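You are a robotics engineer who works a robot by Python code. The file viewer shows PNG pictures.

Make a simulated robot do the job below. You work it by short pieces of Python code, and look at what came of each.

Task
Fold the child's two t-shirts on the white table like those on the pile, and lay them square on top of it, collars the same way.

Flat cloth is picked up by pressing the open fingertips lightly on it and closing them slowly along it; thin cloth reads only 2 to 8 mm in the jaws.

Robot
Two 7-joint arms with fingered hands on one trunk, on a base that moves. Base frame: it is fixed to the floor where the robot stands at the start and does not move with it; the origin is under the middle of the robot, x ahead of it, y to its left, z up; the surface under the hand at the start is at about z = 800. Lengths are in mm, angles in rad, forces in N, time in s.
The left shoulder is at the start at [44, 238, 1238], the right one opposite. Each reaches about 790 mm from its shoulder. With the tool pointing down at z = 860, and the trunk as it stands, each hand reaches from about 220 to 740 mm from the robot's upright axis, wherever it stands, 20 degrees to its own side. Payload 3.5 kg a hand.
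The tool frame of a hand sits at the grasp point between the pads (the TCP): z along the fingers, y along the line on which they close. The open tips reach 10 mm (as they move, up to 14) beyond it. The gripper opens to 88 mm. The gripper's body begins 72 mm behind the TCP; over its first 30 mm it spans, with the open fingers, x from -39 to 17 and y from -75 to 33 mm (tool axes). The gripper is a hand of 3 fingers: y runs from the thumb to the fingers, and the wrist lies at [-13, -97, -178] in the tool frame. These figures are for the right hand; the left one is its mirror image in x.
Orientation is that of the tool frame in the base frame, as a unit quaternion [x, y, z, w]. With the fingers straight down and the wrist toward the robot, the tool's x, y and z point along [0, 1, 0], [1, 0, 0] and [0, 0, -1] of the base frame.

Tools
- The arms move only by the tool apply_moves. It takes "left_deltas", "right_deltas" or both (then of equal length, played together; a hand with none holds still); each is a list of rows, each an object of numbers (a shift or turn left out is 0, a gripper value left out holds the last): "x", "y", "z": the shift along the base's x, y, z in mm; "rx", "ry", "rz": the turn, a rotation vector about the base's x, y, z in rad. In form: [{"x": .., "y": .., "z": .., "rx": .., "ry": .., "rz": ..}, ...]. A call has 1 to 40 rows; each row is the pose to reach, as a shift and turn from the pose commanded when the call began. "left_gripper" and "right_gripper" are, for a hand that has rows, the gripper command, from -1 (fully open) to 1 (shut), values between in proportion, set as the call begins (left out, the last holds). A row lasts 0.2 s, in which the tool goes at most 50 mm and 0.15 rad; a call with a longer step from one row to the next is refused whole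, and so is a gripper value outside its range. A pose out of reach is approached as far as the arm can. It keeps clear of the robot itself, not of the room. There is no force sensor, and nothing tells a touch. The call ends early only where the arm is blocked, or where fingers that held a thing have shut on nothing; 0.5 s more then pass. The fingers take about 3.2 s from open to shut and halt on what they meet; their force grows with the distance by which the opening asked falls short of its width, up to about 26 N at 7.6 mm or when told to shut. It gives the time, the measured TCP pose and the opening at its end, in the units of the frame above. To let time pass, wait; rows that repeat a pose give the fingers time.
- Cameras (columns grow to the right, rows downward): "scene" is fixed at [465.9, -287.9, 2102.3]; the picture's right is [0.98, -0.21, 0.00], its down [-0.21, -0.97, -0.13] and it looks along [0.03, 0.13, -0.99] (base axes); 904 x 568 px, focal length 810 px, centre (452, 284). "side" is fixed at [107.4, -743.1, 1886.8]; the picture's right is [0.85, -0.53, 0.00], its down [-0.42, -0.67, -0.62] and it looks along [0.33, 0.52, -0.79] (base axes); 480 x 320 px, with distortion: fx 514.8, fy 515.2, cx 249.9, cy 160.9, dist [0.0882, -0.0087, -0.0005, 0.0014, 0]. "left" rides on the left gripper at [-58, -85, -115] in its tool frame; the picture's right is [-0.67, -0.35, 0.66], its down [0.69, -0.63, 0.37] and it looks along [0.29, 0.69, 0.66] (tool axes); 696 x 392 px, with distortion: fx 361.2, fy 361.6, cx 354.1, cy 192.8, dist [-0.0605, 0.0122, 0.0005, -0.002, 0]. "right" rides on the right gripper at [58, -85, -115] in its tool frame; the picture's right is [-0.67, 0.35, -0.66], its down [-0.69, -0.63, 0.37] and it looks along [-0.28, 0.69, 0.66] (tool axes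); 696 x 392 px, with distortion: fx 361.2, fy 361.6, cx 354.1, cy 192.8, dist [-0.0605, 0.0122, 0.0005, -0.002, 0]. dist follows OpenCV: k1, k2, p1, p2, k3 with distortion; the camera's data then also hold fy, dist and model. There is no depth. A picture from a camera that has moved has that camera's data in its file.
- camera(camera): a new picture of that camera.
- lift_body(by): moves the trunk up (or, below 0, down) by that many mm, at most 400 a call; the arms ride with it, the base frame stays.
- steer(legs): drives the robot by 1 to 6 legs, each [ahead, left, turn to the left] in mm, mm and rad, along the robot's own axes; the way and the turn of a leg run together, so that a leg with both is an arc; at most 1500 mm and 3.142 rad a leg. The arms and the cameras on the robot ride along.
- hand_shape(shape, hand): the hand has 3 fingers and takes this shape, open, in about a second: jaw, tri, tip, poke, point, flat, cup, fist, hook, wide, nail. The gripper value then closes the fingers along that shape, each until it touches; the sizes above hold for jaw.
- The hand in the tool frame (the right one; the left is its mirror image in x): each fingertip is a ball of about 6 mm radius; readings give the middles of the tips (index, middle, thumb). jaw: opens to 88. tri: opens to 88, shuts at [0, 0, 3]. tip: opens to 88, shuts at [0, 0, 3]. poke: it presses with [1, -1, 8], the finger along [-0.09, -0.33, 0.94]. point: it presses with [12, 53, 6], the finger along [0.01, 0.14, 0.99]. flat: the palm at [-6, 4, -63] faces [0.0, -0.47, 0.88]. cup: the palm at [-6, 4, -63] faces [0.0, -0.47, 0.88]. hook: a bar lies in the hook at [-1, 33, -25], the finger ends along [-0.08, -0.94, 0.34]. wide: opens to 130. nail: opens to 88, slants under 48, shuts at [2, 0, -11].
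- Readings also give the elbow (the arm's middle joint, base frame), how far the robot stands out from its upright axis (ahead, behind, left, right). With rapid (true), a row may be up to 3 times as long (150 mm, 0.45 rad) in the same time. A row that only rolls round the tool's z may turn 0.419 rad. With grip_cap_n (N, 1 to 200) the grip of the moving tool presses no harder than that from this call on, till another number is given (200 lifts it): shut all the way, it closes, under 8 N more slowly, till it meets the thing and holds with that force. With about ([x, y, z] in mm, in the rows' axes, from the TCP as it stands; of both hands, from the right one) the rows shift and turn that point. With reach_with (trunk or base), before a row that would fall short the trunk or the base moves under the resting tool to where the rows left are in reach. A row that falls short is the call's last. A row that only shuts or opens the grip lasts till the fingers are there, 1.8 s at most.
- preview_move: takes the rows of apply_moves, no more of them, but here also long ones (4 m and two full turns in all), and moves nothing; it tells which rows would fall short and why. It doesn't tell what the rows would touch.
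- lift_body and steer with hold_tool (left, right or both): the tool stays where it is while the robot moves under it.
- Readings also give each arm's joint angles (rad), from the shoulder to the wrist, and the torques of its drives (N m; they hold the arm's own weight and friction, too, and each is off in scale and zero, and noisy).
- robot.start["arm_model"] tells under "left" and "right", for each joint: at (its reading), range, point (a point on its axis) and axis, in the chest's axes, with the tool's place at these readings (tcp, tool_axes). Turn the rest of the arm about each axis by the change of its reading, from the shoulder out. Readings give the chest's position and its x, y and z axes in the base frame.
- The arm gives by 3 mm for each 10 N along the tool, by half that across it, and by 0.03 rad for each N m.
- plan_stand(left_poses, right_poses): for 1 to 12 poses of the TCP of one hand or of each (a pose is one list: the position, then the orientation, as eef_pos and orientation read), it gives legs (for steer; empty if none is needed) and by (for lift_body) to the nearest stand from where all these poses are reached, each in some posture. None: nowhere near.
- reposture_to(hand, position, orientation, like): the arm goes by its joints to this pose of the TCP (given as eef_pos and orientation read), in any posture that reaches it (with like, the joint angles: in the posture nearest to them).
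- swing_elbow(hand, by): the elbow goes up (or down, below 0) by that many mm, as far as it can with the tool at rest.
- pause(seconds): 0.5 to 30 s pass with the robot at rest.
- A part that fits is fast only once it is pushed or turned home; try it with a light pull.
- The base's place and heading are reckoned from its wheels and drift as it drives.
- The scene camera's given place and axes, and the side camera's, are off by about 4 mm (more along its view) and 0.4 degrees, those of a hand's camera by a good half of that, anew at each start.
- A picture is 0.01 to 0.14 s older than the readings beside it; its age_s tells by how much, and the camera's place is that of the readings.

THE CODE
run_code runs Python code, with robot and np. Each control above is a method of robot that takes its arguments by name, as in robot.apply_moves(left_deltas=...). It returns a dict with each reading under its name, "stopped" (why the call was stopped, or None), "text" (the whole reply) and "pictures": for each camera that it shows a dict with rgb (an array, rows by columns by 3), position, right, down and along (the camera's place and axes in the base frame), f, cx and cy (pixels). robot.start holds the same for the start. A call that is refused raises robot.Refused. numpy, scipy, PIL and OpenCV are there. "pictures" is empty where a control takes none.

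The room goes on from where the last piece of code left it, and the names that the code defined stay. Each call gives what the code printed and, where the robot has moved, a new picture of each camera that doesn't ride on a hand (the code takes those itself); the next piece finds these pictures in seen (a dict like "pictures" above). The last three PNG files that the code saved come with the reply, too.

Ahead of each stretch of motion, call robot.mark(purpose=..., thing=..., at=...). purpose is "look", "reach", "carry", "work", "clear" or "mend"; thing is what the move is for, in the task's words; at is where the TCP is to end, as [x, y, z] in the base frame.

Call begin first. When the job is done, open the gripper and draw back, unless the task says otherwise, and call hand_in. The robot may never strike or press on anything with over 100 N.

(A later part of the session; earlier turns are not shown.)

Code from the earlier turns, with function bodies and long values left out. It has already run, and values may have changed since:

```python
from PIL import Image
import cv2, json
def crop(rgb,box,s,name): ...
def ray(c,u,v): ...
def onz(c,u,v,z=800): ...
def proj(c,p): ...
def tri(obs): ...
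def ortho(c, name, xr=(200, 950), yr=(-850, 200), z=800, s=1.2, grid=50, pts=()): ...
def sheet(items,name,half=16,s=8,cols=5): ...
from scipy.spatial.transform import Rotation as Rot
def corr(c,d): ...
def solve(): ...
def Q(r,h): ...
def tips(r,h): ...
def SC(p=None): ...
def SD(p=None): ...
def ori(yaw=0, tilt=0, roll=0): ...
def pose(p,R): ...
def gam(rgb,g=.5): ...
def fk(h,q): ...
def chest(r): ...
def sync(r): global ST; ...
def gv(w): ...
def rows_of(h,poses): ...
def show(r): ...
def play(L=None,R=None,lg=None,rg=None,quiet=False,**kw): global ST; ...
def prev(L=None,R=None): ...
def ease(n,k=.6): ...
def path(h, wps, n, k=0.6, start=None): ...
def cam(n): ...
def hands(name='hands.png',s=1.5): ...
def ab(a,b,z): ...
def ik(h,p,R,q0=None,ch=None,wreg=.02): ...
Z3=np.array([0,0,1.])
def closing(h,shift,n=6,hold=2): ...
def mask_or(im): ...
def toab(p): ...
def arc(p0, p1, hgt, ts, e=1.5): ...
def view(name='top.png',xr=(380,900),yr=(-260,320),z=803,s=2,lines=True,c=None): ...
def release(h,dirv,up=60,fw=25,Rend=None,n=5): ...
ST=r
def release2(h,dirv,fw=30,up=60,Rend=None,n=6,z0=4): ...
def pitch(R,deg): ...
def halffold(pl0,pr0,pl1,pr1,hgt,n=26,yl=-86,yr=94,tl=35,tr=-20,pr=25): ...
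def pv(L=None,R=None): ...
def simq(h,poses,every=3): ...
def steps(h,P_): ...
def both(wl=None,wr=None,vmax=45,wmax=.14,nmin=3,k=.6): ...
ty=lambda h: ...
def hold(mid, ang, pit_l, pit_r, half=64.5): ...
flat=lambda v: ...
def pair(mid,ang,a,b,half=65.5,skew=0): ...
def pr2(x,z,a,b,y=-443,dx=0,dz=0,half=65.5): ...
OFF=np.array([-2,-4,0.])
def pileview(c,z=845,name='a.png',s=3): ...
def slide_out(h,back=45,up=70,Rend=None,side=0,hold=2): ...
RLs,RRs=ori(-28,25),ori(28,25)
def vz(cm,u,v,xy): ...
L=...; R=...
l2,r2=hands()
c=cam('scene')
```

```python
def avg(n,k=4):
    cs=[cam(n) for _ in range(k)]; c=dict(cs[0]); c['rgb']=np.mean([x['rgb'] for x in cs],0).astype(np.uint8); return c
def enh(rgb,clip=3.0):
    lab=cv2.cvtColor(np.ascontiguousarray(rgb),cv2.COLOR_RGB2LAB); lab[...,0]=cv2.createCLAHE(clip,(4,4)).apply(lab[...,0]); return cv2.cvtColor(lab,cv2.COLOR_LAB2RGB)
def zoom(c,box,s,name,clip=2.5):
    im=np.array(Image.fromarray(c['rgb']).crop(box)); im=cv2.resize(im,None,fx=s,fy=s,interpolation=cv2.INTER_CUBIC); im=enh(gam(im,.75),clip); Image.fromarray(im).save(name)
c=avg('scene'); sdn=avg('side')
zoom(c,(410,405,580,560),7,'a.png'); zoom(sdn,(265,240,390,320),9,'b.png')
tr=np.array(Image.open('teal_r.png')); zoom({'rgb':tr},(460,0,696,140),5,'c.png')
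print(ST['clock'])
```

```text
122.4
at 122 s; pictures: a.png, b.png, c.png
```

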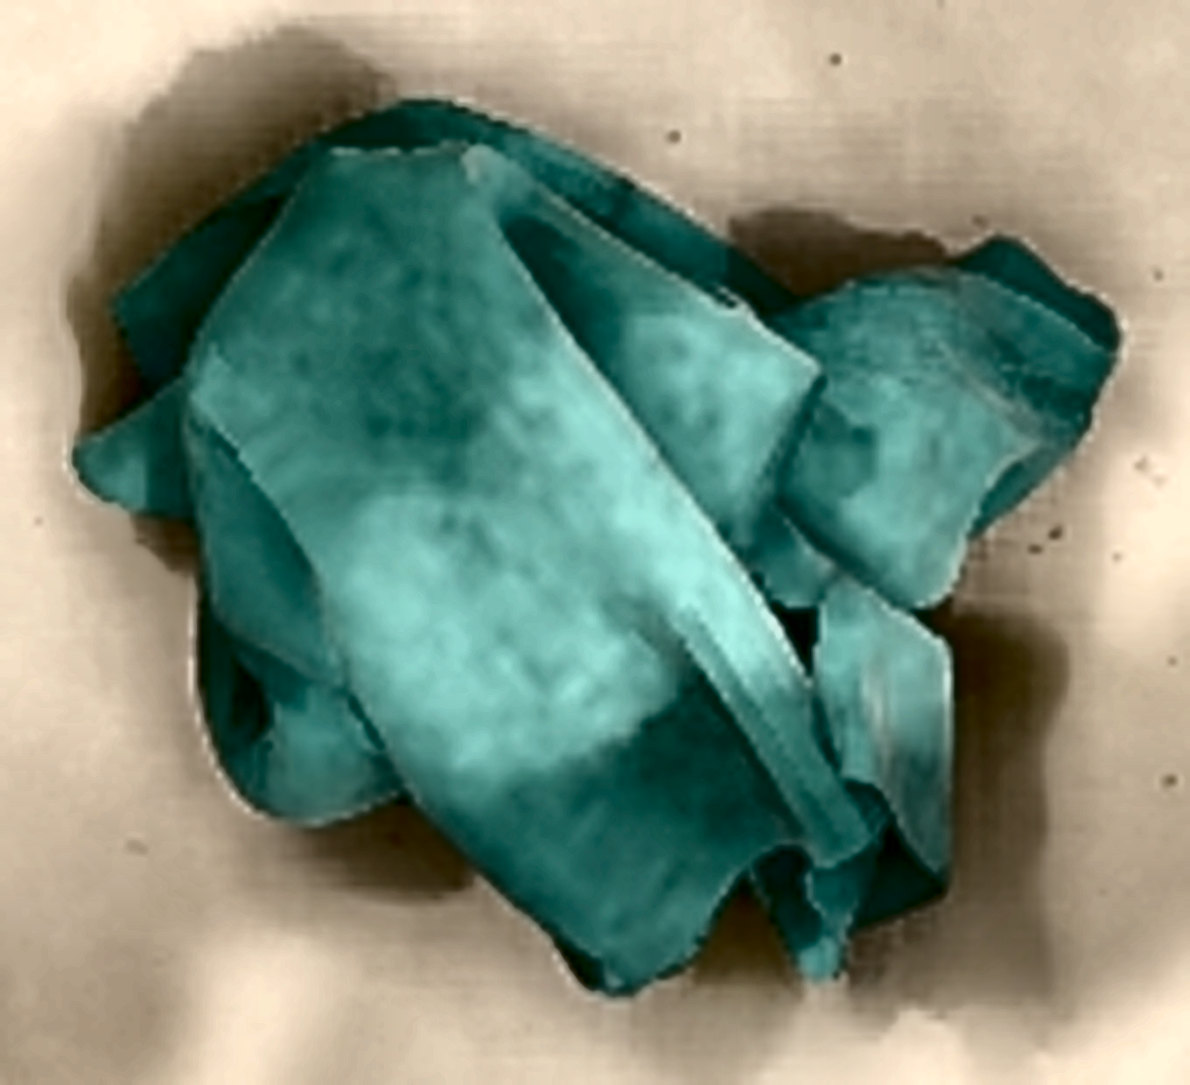

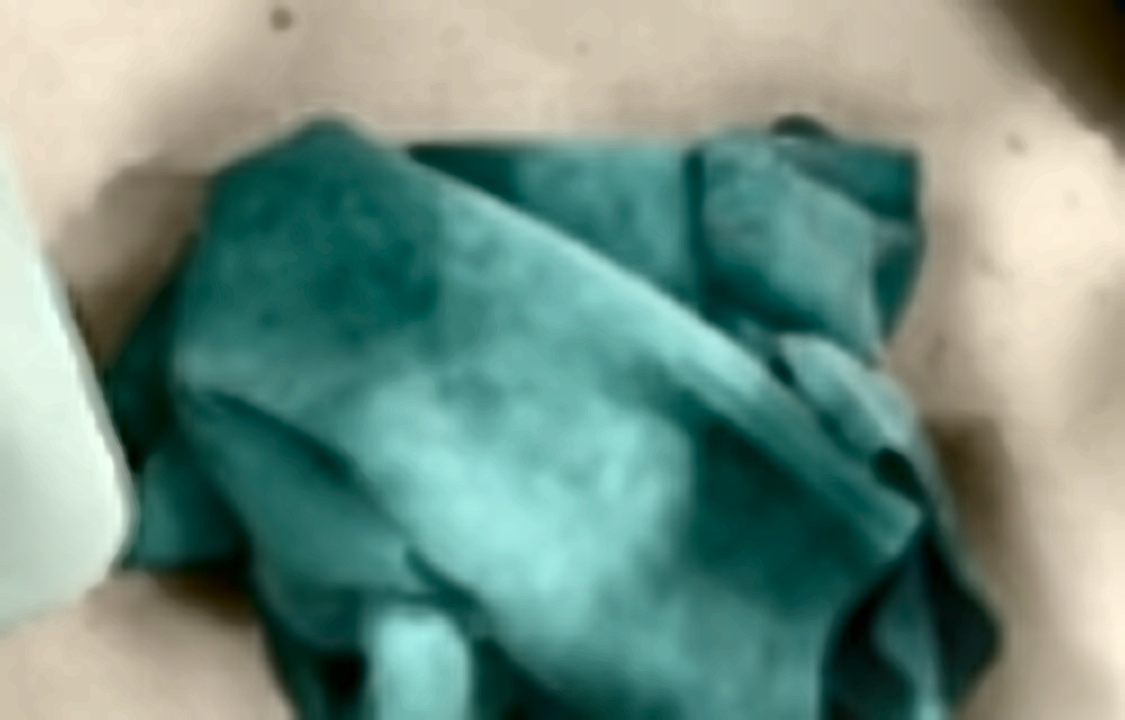

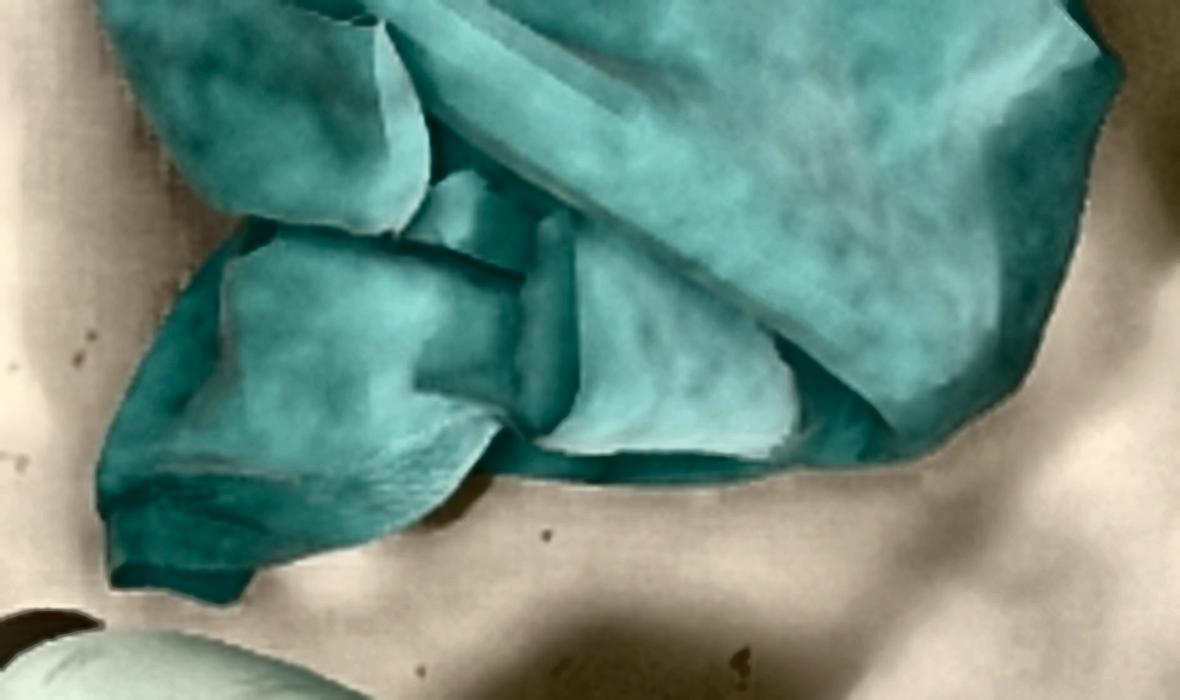

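```python
robot.mark(purpose='reach',thing='teal t-shirt',at=[490,-330,990])
r=robot.lift_body(by=150); sync(r); show(r); print(r['chest position'],r['trunk travel left (down, up)'])
L,R=both([(np.array([505,-330,975.]),ori(-25,-8))],[(np.array([500,-575,960.]),ori(35,-8))])
t=pv(L,R); print(len(L),t); simq('left',L,20); simq('right',R,20)
if 'every row' in t:
    r=play(L,R,lg=gv(45),rg=gv(45)); l1,r1=avg('left'),avg('right')
    zoom(l1,(330,0,696,392),3,'a.png',2); zoom(r1,(0,0,366,392),3,'b.png',2)
```

```text
t 124.8 stopped None
  left [771.3, -275.9, 1097.7] err [0. 0. 0.] rot 0.0 w 2.6 elbow [413.0, -56.0, 1220.0] tipz [1096.4 1096.5 1093. ]
  right [761.7, -599.8, 1098.3] err [0. 0. 0.] rot 0.0 w 3.9 elbow [405.0, -809.0, 1181.0] tipz [1096.6 1096.6 1094.4]
[87.4, -431.6, 1208.9] [-284.0, 170.0]
9 every row is in reach
left 8 [ 1.29  1.02 -1.28  2.2   1.39 -1.45  1.54] 0.0 [ 385.  -10. 1197.]
right 8 [ 0.96  1.06 -0.96  2.19  1.42 -1.46  1.11] 0.0 [ 333. -889. 1140.]
t 127.2 stopped None
  left [503.6, -330.2, 976.4] err [-1.4 -0.2  1.4] rot 0.003 w 42.1 elbow [381.0, -9.0, 1197.0] tipz [968.5 969.4 978. ]
  right [498.9, -575.7, 962.1] err [-1.1 -0.7  2.1] rot 0.004 w 44.7 elbow [331.0, -891.0, 1142.0] tipz [954.9 955.5 963.8]
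at 127 s; pictures: scene, side, a.png, b.png
```

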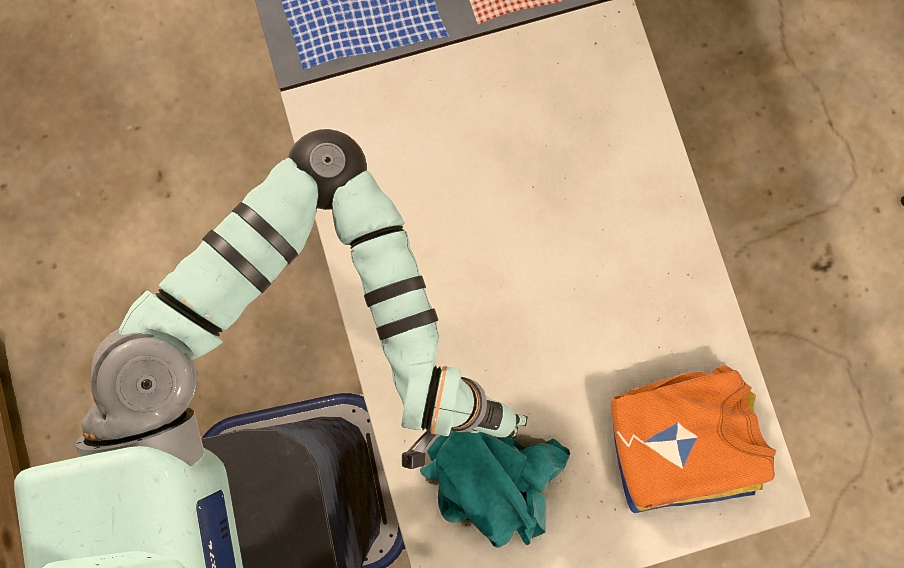

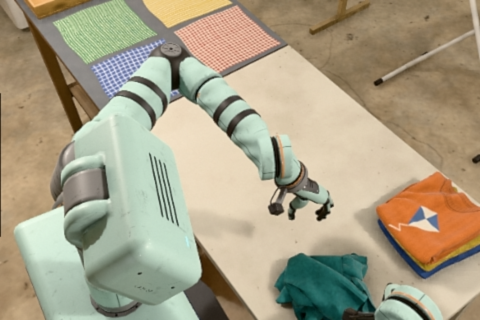

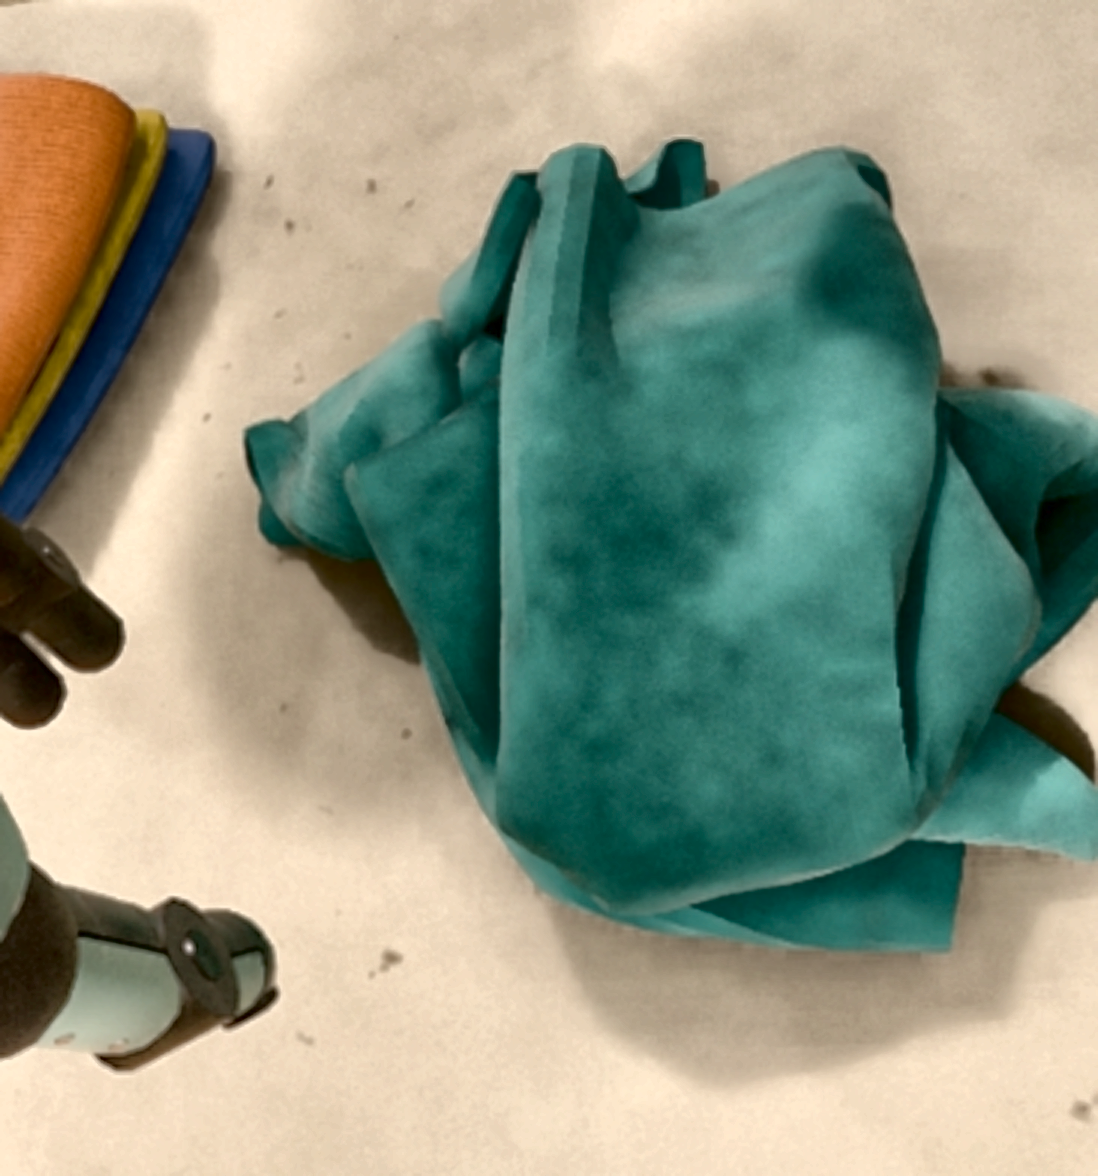

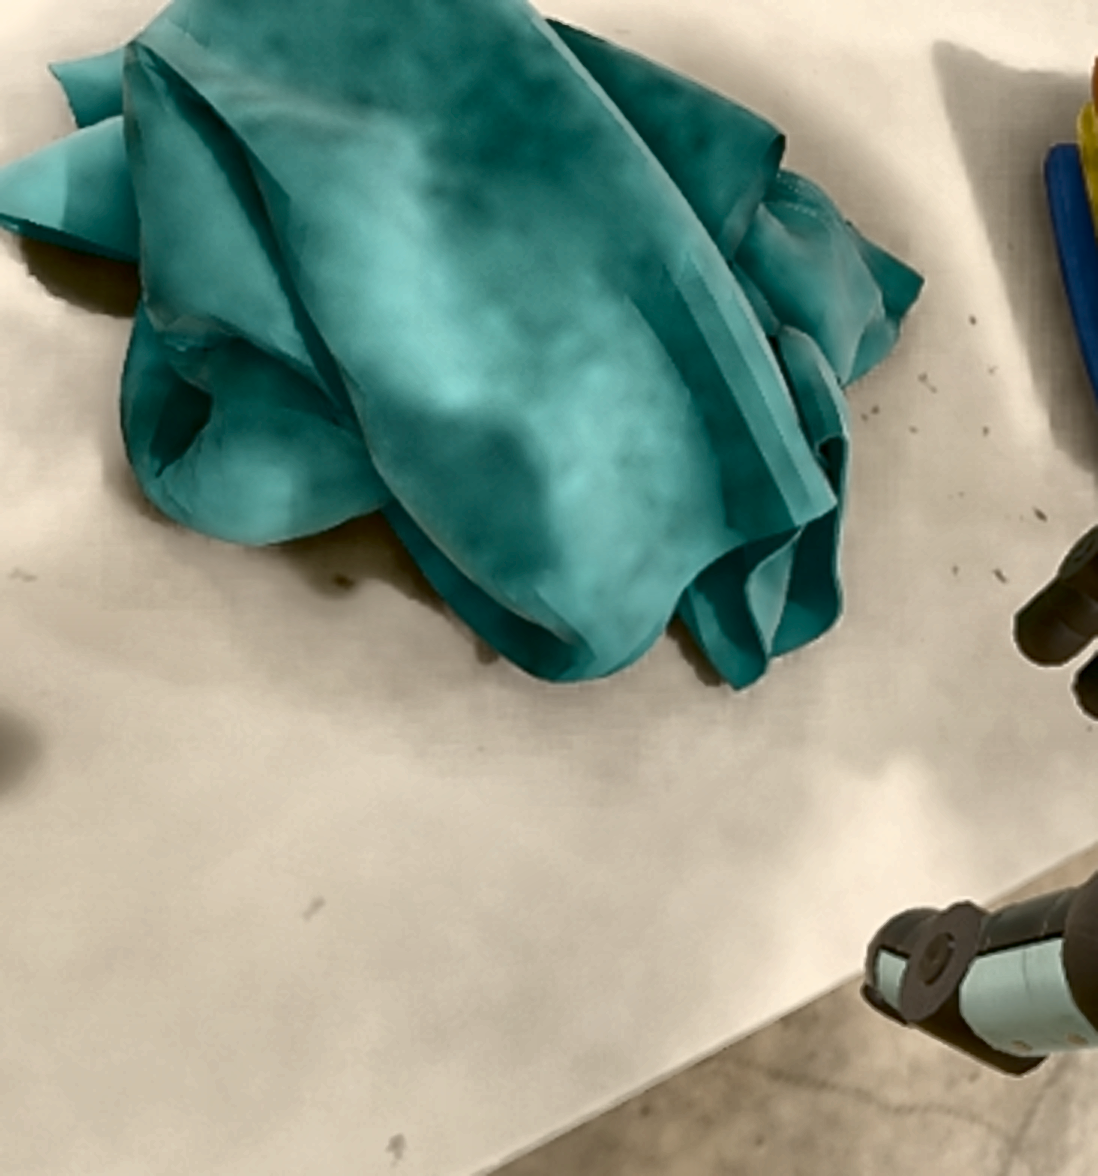

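```python
zoom(r1,(150,30,330,245),5.5,'a.png',3); zoom(l1,(400,80,520,230),8,'b.png',3); zoom(r1,(0,0,150,200),6,'c.png',3)
```

```text
at 127 s; pictures: a.png, b.png, c.png
```

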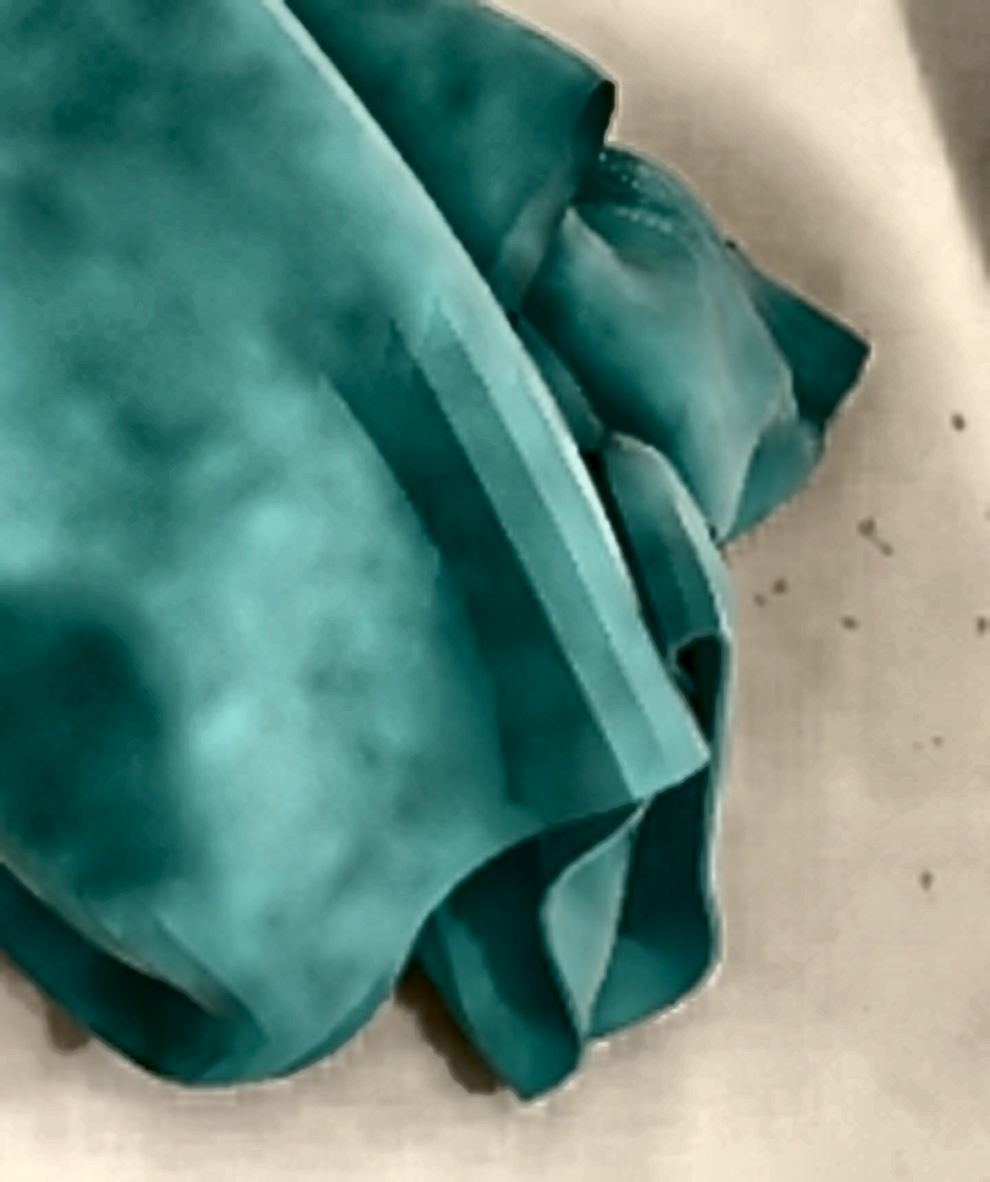

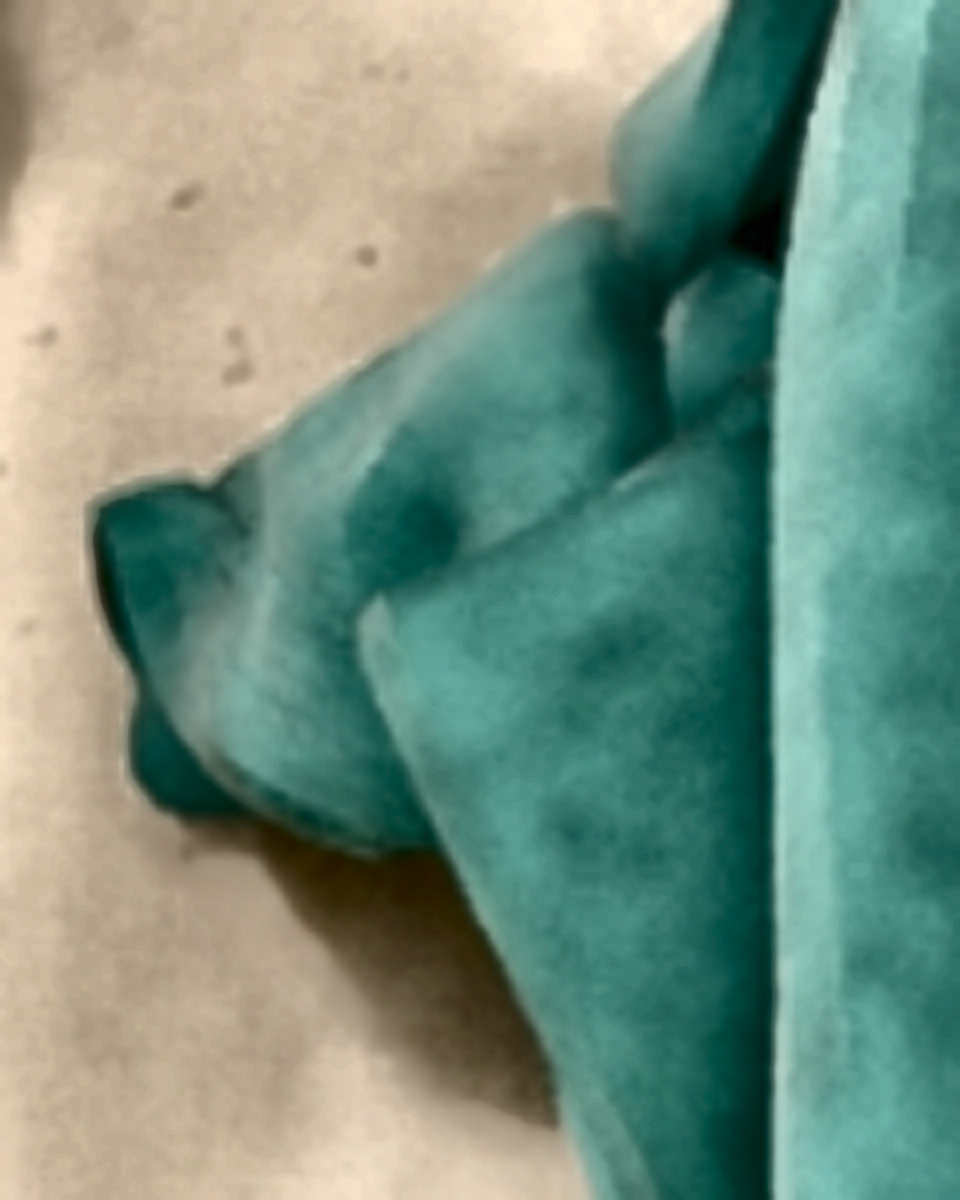

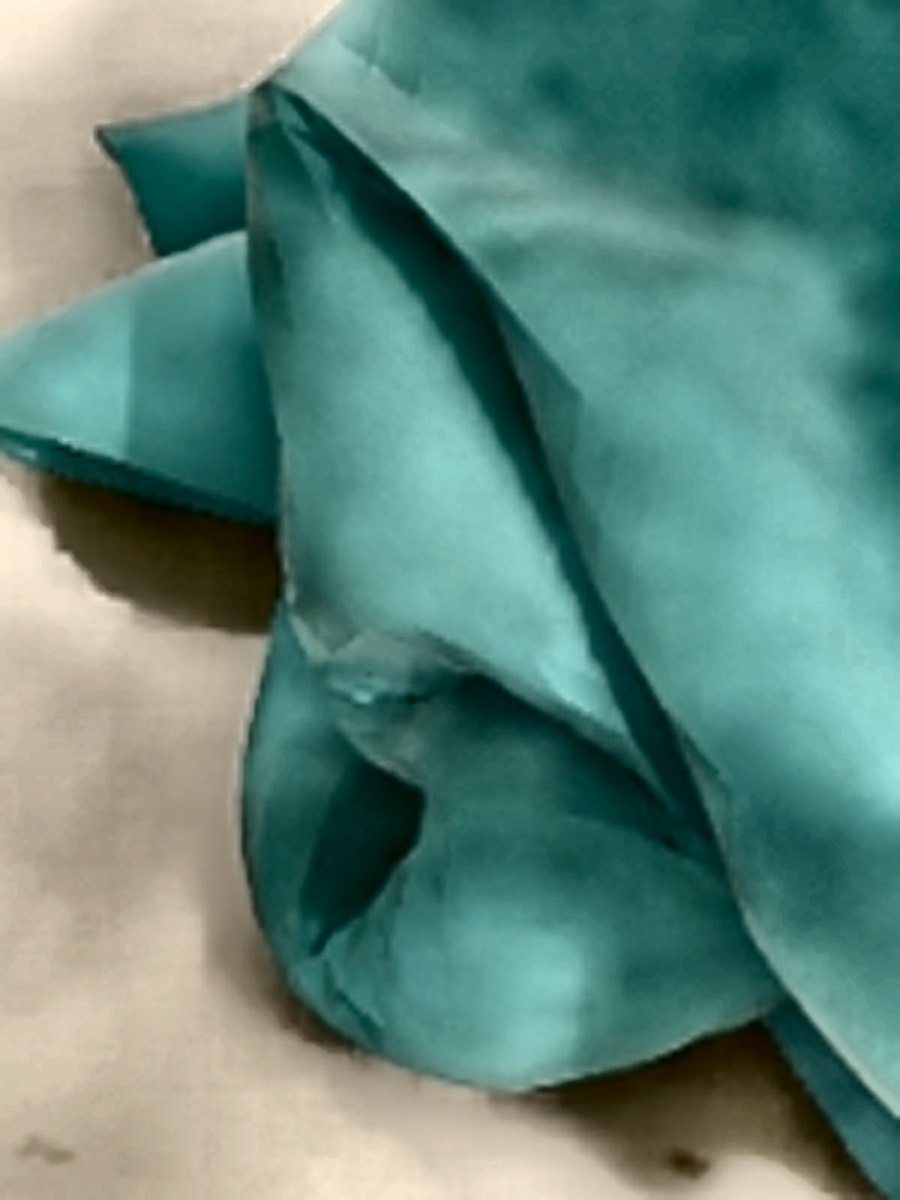

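```python
def ro(c):  # still camera in the robot's drifted frame
    c=dict(c); c['position']=np.array(c['position'])+OFF; return c
c=ro(avg('scene'))
print('collar tip',tri([(c,570,454.3),(r1,308.2,93.3),(l1,411.9,143.8)]))
print('lobe right end',tri([(c,410+925/7,405+605/7),(r1,150+722/5.5,30+540/5.5),(l1,400+600/8,80+215/8)]))
print('flap corner',tri([(c,410+822/7,405+372/7),(r1,150+610/5.5,30+82/5.5),(l1,400+378/8,80+598/8)]))
print('collar low',tri([(c,410+1003/7,405+238/7),(l1,400+150/8,80+795/8)]))
print('crest',tri([(c,410+1030/7,405+440/7),(r1,150+790/5.5,30+385/5.5)]))
print('sleeve corner',tri([(c,410+110/7,405+305/7),(r1,97/6,130/6),(l1,330+952/3,950/3)]))
print('pointy',tri([(c,410+72/7,405+460/7),(r1,-2,72)]))
print('hem top',tri([(c,410+875/7,405+825/7),(r1,150+708/5.5,30+760/5.5)]))
ortho(c,'a.png',xr=(380,680),yr=(-560,-300),z=825,s=4,grid=20)
```

```text
collar tip (array([ 624.68632808, -419.14649658,  817.93919433]), [array([0.3, 0.7]), array([ 0.1, -0.3]), array([0. , 0.9])])
lobe right end (array([ 569.10873771, -461.87611966,  835.86719975]), [array([0.8, 0.3]), array([-2.1, -0.7]), array([-0.4, -0.6])])
flap corner (array([ 554.30266861, -406.38475067,  868.63814121]), [array([-0.2,  1. ]), array([0.8, 0.1]), array([-0.8,  2. ])])
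collar low (array([ 605.28253696, -390.45906491,  811.07551877]), [array([0. , 0.1]), array([-0.1,  0.1])])
crest (array([ 598.76560956, -432.2900205 ,  827.25987719]), [array([-0.4, -0.3]), array([0.7, 0.5])])
sleeve corner (array([ 408.43356904, -361.78447278,  807.60305383]), [array([ 0.7, -0.6]), array([-1. , -0.2]), array([ 2. , -0.4])])
pointy (array([ 392.97147577, -394.6419739 ,  797.49357661]), [array([ 1.1, -0.2]), array([-3.6, -0.2])])
hem top (array([ 546.30590489, -501.61661897,  854.02311916]), [array([0.5, 0.4]), array([-1. , -0.6])])
at 127 s; pictures: a.png
```

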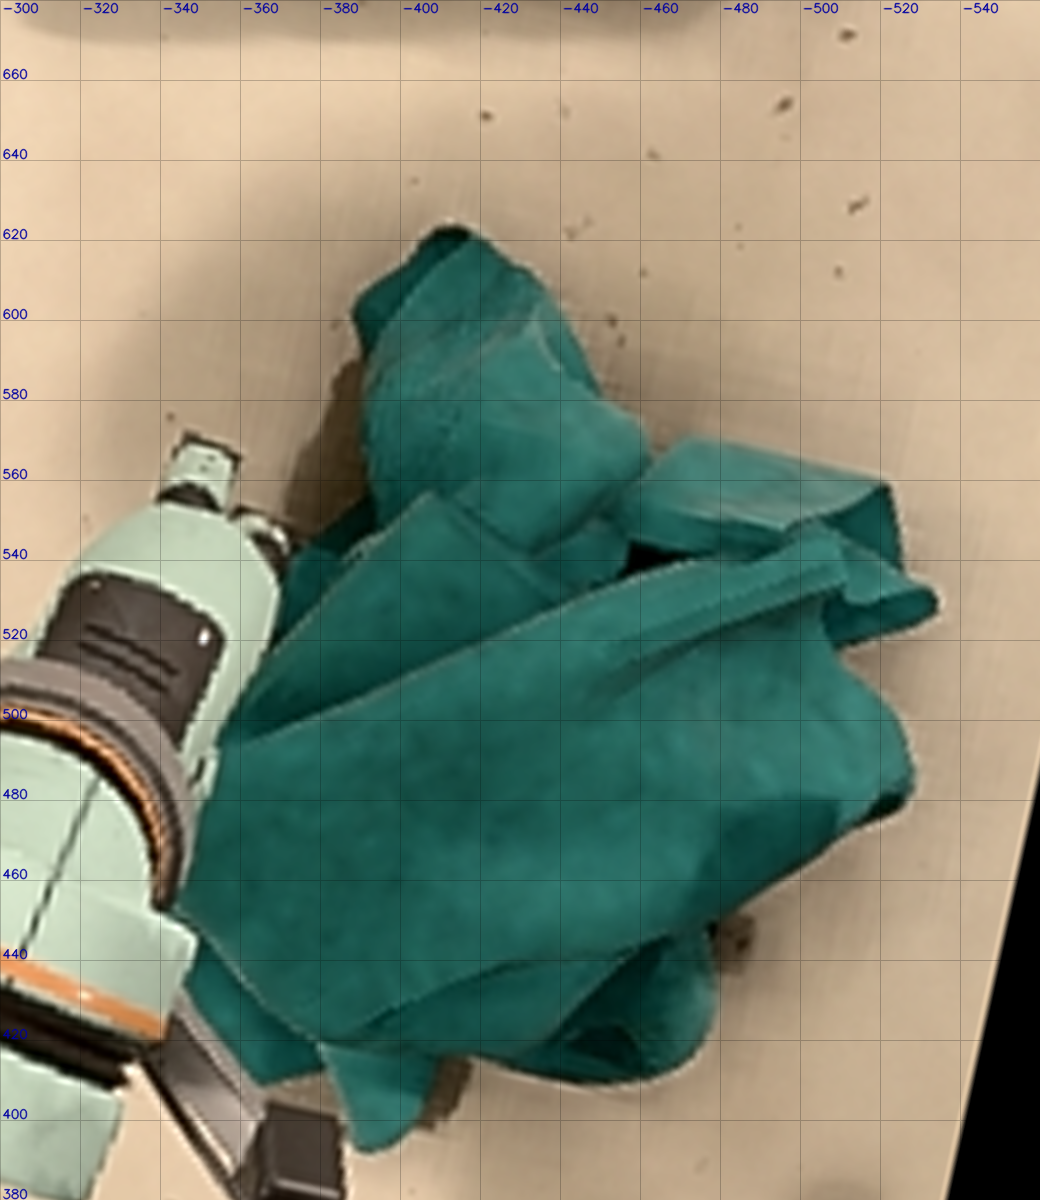

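```python
g=np.array([600,-433,808.]); RG=ori(-45,0)
L,R=both([(g+[-8,10,85],RG),(g,RG)],[(np.array([480,-620,1040.]),ori(45,15))],vmax=28)
t=pv(L,R); print(len(L),t); simq('left',L,20)
robot.mark(purpose='reach',thing='teal t-shirt, shoulder at the collar',at=[float(v) for v in g])
if 'every row' in t:
    r=play(L,R,lg=gv(40)); l1=cam('left')
    r=play(closing('left',-10*flat(ty('left'))+.5*Z3,n=5,hold=4),None,lg=1); print(r['left_fingertips'])
    l2=cam('left'); Image.fromarray(np.vstack([l1['rgb'],l2['rgb']])).resize((1044,1176),Image.LANCZOS).save('a.png')
```

```text
12 every row is in reach
left 11 [ 1.07  0.52 -1.33  1.4   1.03 -0.82  0.74] 0.0 [ 401. -121. 1075.]
t 130.9 stopped None
  left [598.3, -433.9, 813.8] err [-1.7 -0.9  5.8] rot 0.01 w 39.8 elbow [401.0, -119.0, 1079.0] tipz [809.7 810.9 811.7]
  right [479.0, -620.0, 1041.3] err [-1.   0.   1.3] rot 0.004 w 44.7 elbow [221.0, -960.0, 1196.0] tipz [1045.5 1046.2 1031.5]
t 133.3 stopped None
  left [591.2, -426.2, 813.6] err [-1.7 -0.3  5.1] rot 0.004 w 0.0 elbow [397.0, -109.0, 1077.0] tipz [811.1 811.4 811.1]
  right [479.0, -619.6, 1041.5] err [-1.   0.4  1.5] rot 0.004 w 44.7 elbow [221.0, -960.0, 1196.0] tipz [1045.7 1046.4 1031.7]
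[[-4.9, -1.9, 2.5], [9.4, 0.8, 2.2], [0.1, -13.0, 2.5]]
at 133 s; pictures: scene, side, a.png
```

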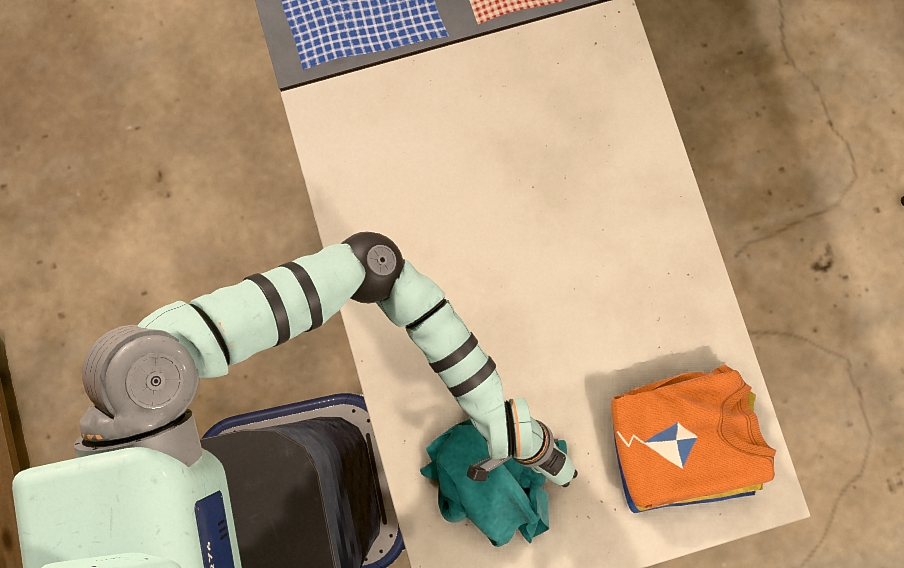

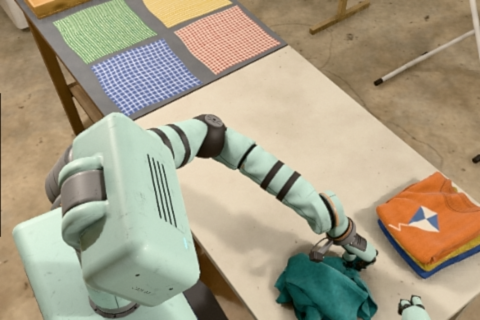

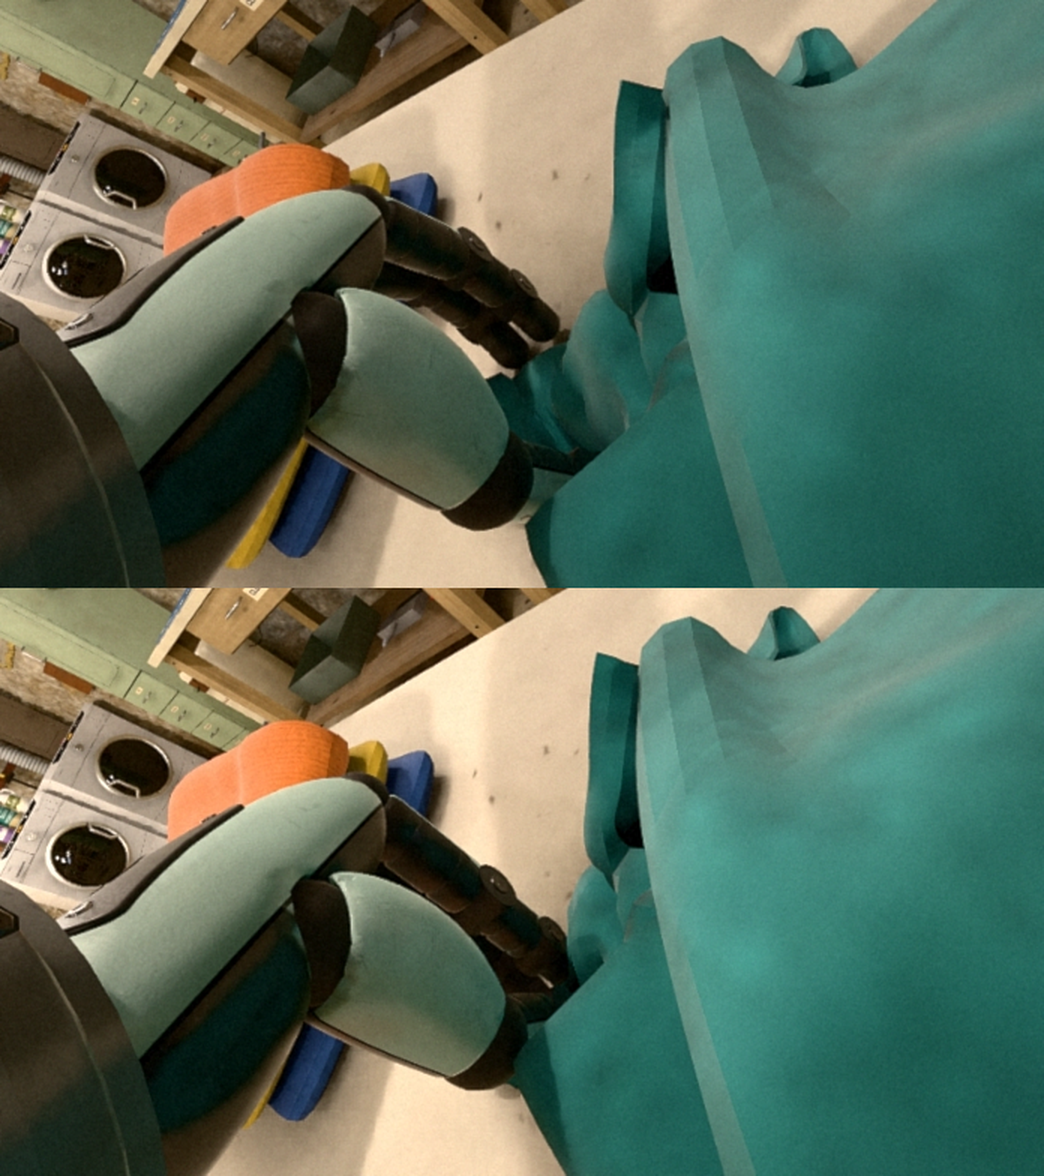

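```python
wl=[(np.array([600,-412,900.]),ori(-45,5)),(np.array([605,-350,1100.]),ori(-40,30)),(np.array([620,-280,1350.]),ori(-30,60))]
wr=[(np.array([500,-590,1250.]),ori(45,35))]
L,R=both(wl,wr,vmax=36)
t=pv(L,R); print(len(L),t); simq('left',L,8); simq('right',R,30)
robot.mark(purpose='work',thing='teal t-shirt: lift it to fall open',at=[620,-280,1350])
if 'every row' in t:
    r=play(L,R); l2,r2=hands(); sdn=cam('side'); zoom(sdn,(220,20,440,320),3.6,'a.png',2); c=cam('scene'); zoom(c,(480,200,760,480),4,'b.png',2)
```

```text
21 every row is in reach
left 7 [ 1.11  0.92 -1.09  1.94  1.   -0.9   0.94] 0.0 [ 378.  -20. 1145.]
left 15 [ 1.11  1.28 -0.63  2.17  0.89 -0.76  1.17] 0.0 [ 317.   51. 1216.]
left 20 [ 1.16  1.31 -0.5   2.11  0.84 -0.75  1.23] 0.0 [ 314.   53. 1232.]
right 20 [ 0.91  1.58 -0.32  2.34  1.7  -0.74  0.67] 0.0 [ 227. -955. 1256.]
t 138.7 stopped None
  left [618.9, -280.0, 1352.3] err [-1.1 -0.   2.3] rot 0.004 w 0.0 elbow [311.0, 55.0, 1240.0] tipz [1351.1 1350.6 1340.9]
  right [499.3, -589.8, 1250.9] err [-0.7  0.2  0.9] rot 0.007 w 44.7 elbow [224.0, -956.0, 1262.0] tipz [1264.3 1265.2 1232.4]
at 140 s; pictures: scene, side, hands.png, a.png, b.png
```

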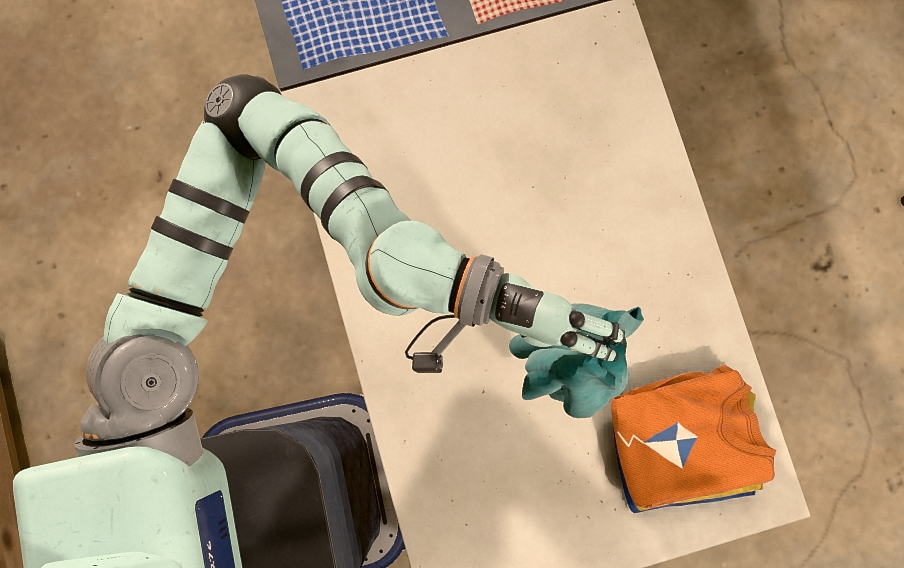

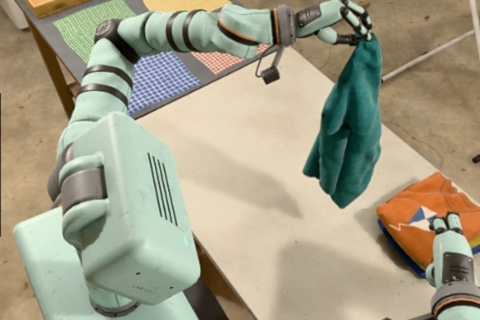

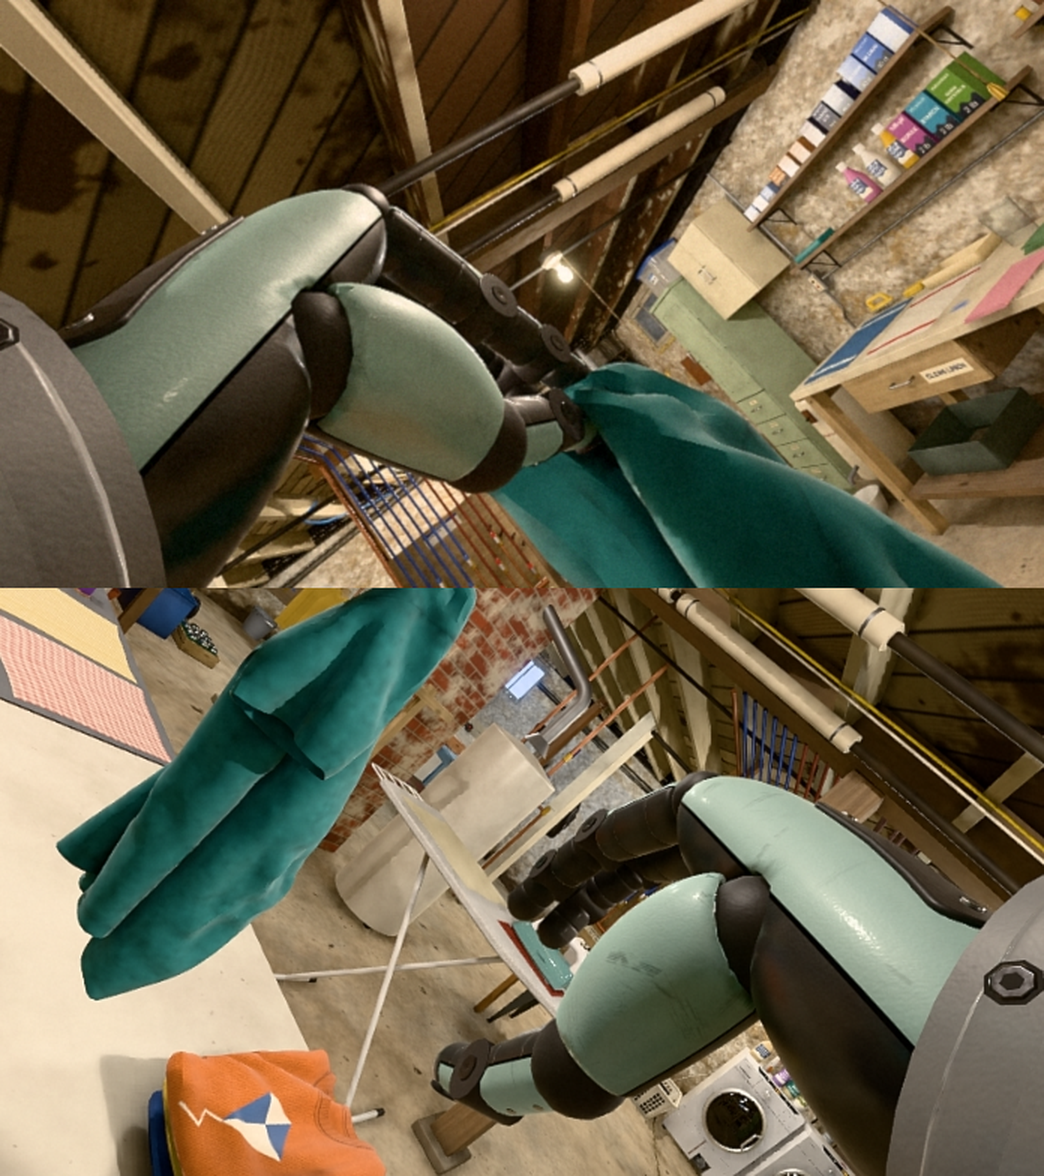

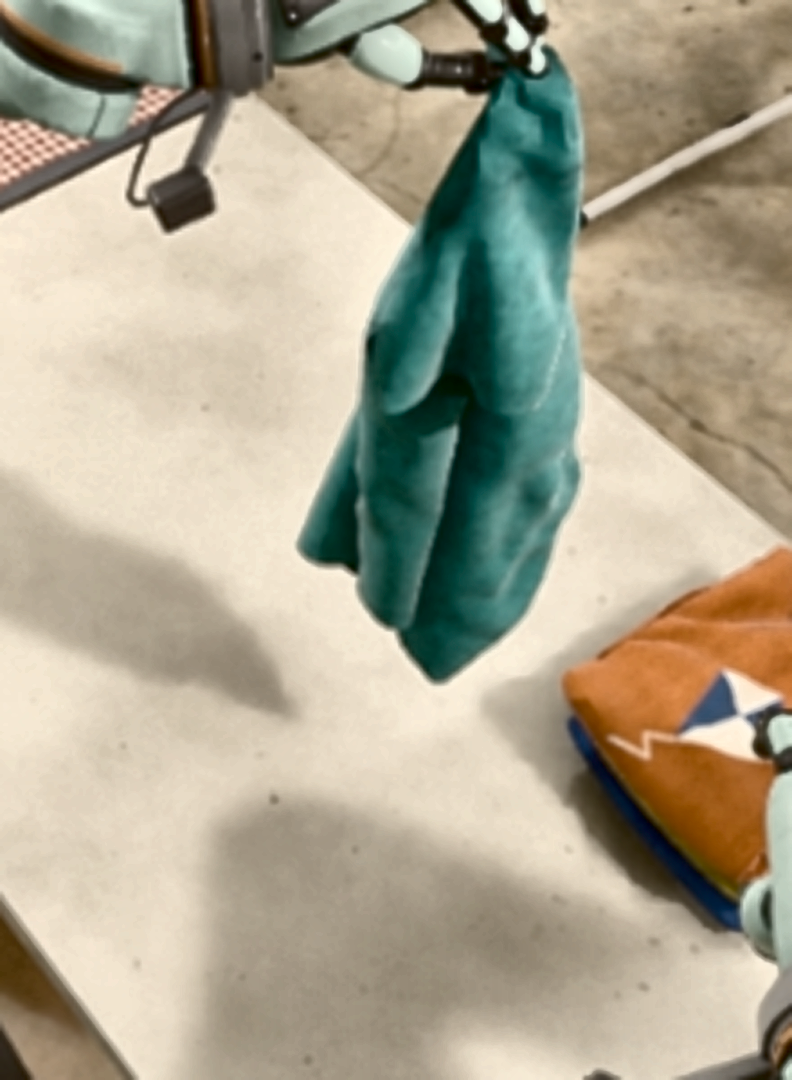

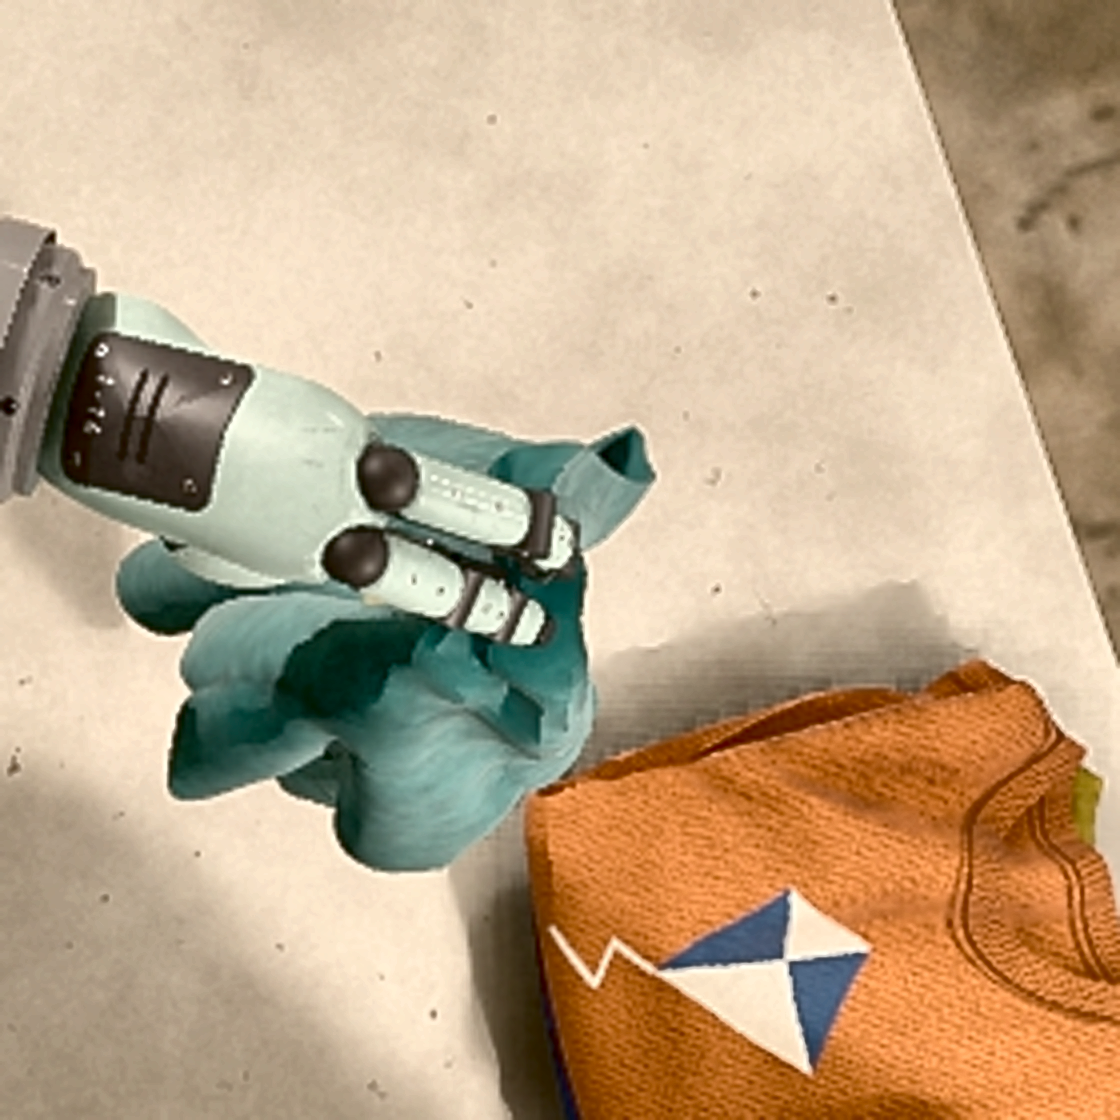

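```python
def oriz(z,xup=(0,0,1)):
    z=np.array(z,float); z/=np.linalg.norm(z); x=np.array(xup,float); x-=z*(x@z); x/=np.linalg.norm(x)
    return Rot.from_matrix(np.array([x,np.cross(z,x),z]).T)
r_far=r2
L,R=both(None,[(np.array([610,-445,1258.]),oriz((0,1,-.15)))])
t=pv(None,R); print(len(R),t); simq('right',R,30)
robot.mark(purpose='reach',thing='teal t-shirt, first shoulder seam',at=[635,-312,1255])
if 'every row' in t:
    r=play(None,R,rg=gv(60)); r1=avg('right',3); sdn=avg('side',3); c=avg('scene',3)
    zoom(r1,(0,0,460,392),2.7,'a.png',2); zoom(sdn,(290,10,420,220),5.5,'b.png',2); zoom(c,(490,280,680,440),6,'c.png',2)
```

```text
14 every row is in reach
right 13 [ 1.08  0.84 -0.57  1.93  1.28 -0.74  1.97] 0.0 [ 376. -838. 1140.]
t 143.7 stopped None
  left [619.2, -279.2, 1351.6] err [-0.8  0.8  1.6] rot 0.003 w 0.0 elbow [311.0, 56.0, 1240.0] tipz [1350.4 1349.9 1340.6]
  right [609.6, -445.2, 1258.9] err [-0.4 -0.2  0.9] rot 0.003 w 58.5 elbow [376.0, -843.0, 1146.0] tipz [1263.3 1248.8 1258.7]
at 144 s; pictures: scene, side, a.png, b.png, c.png
```

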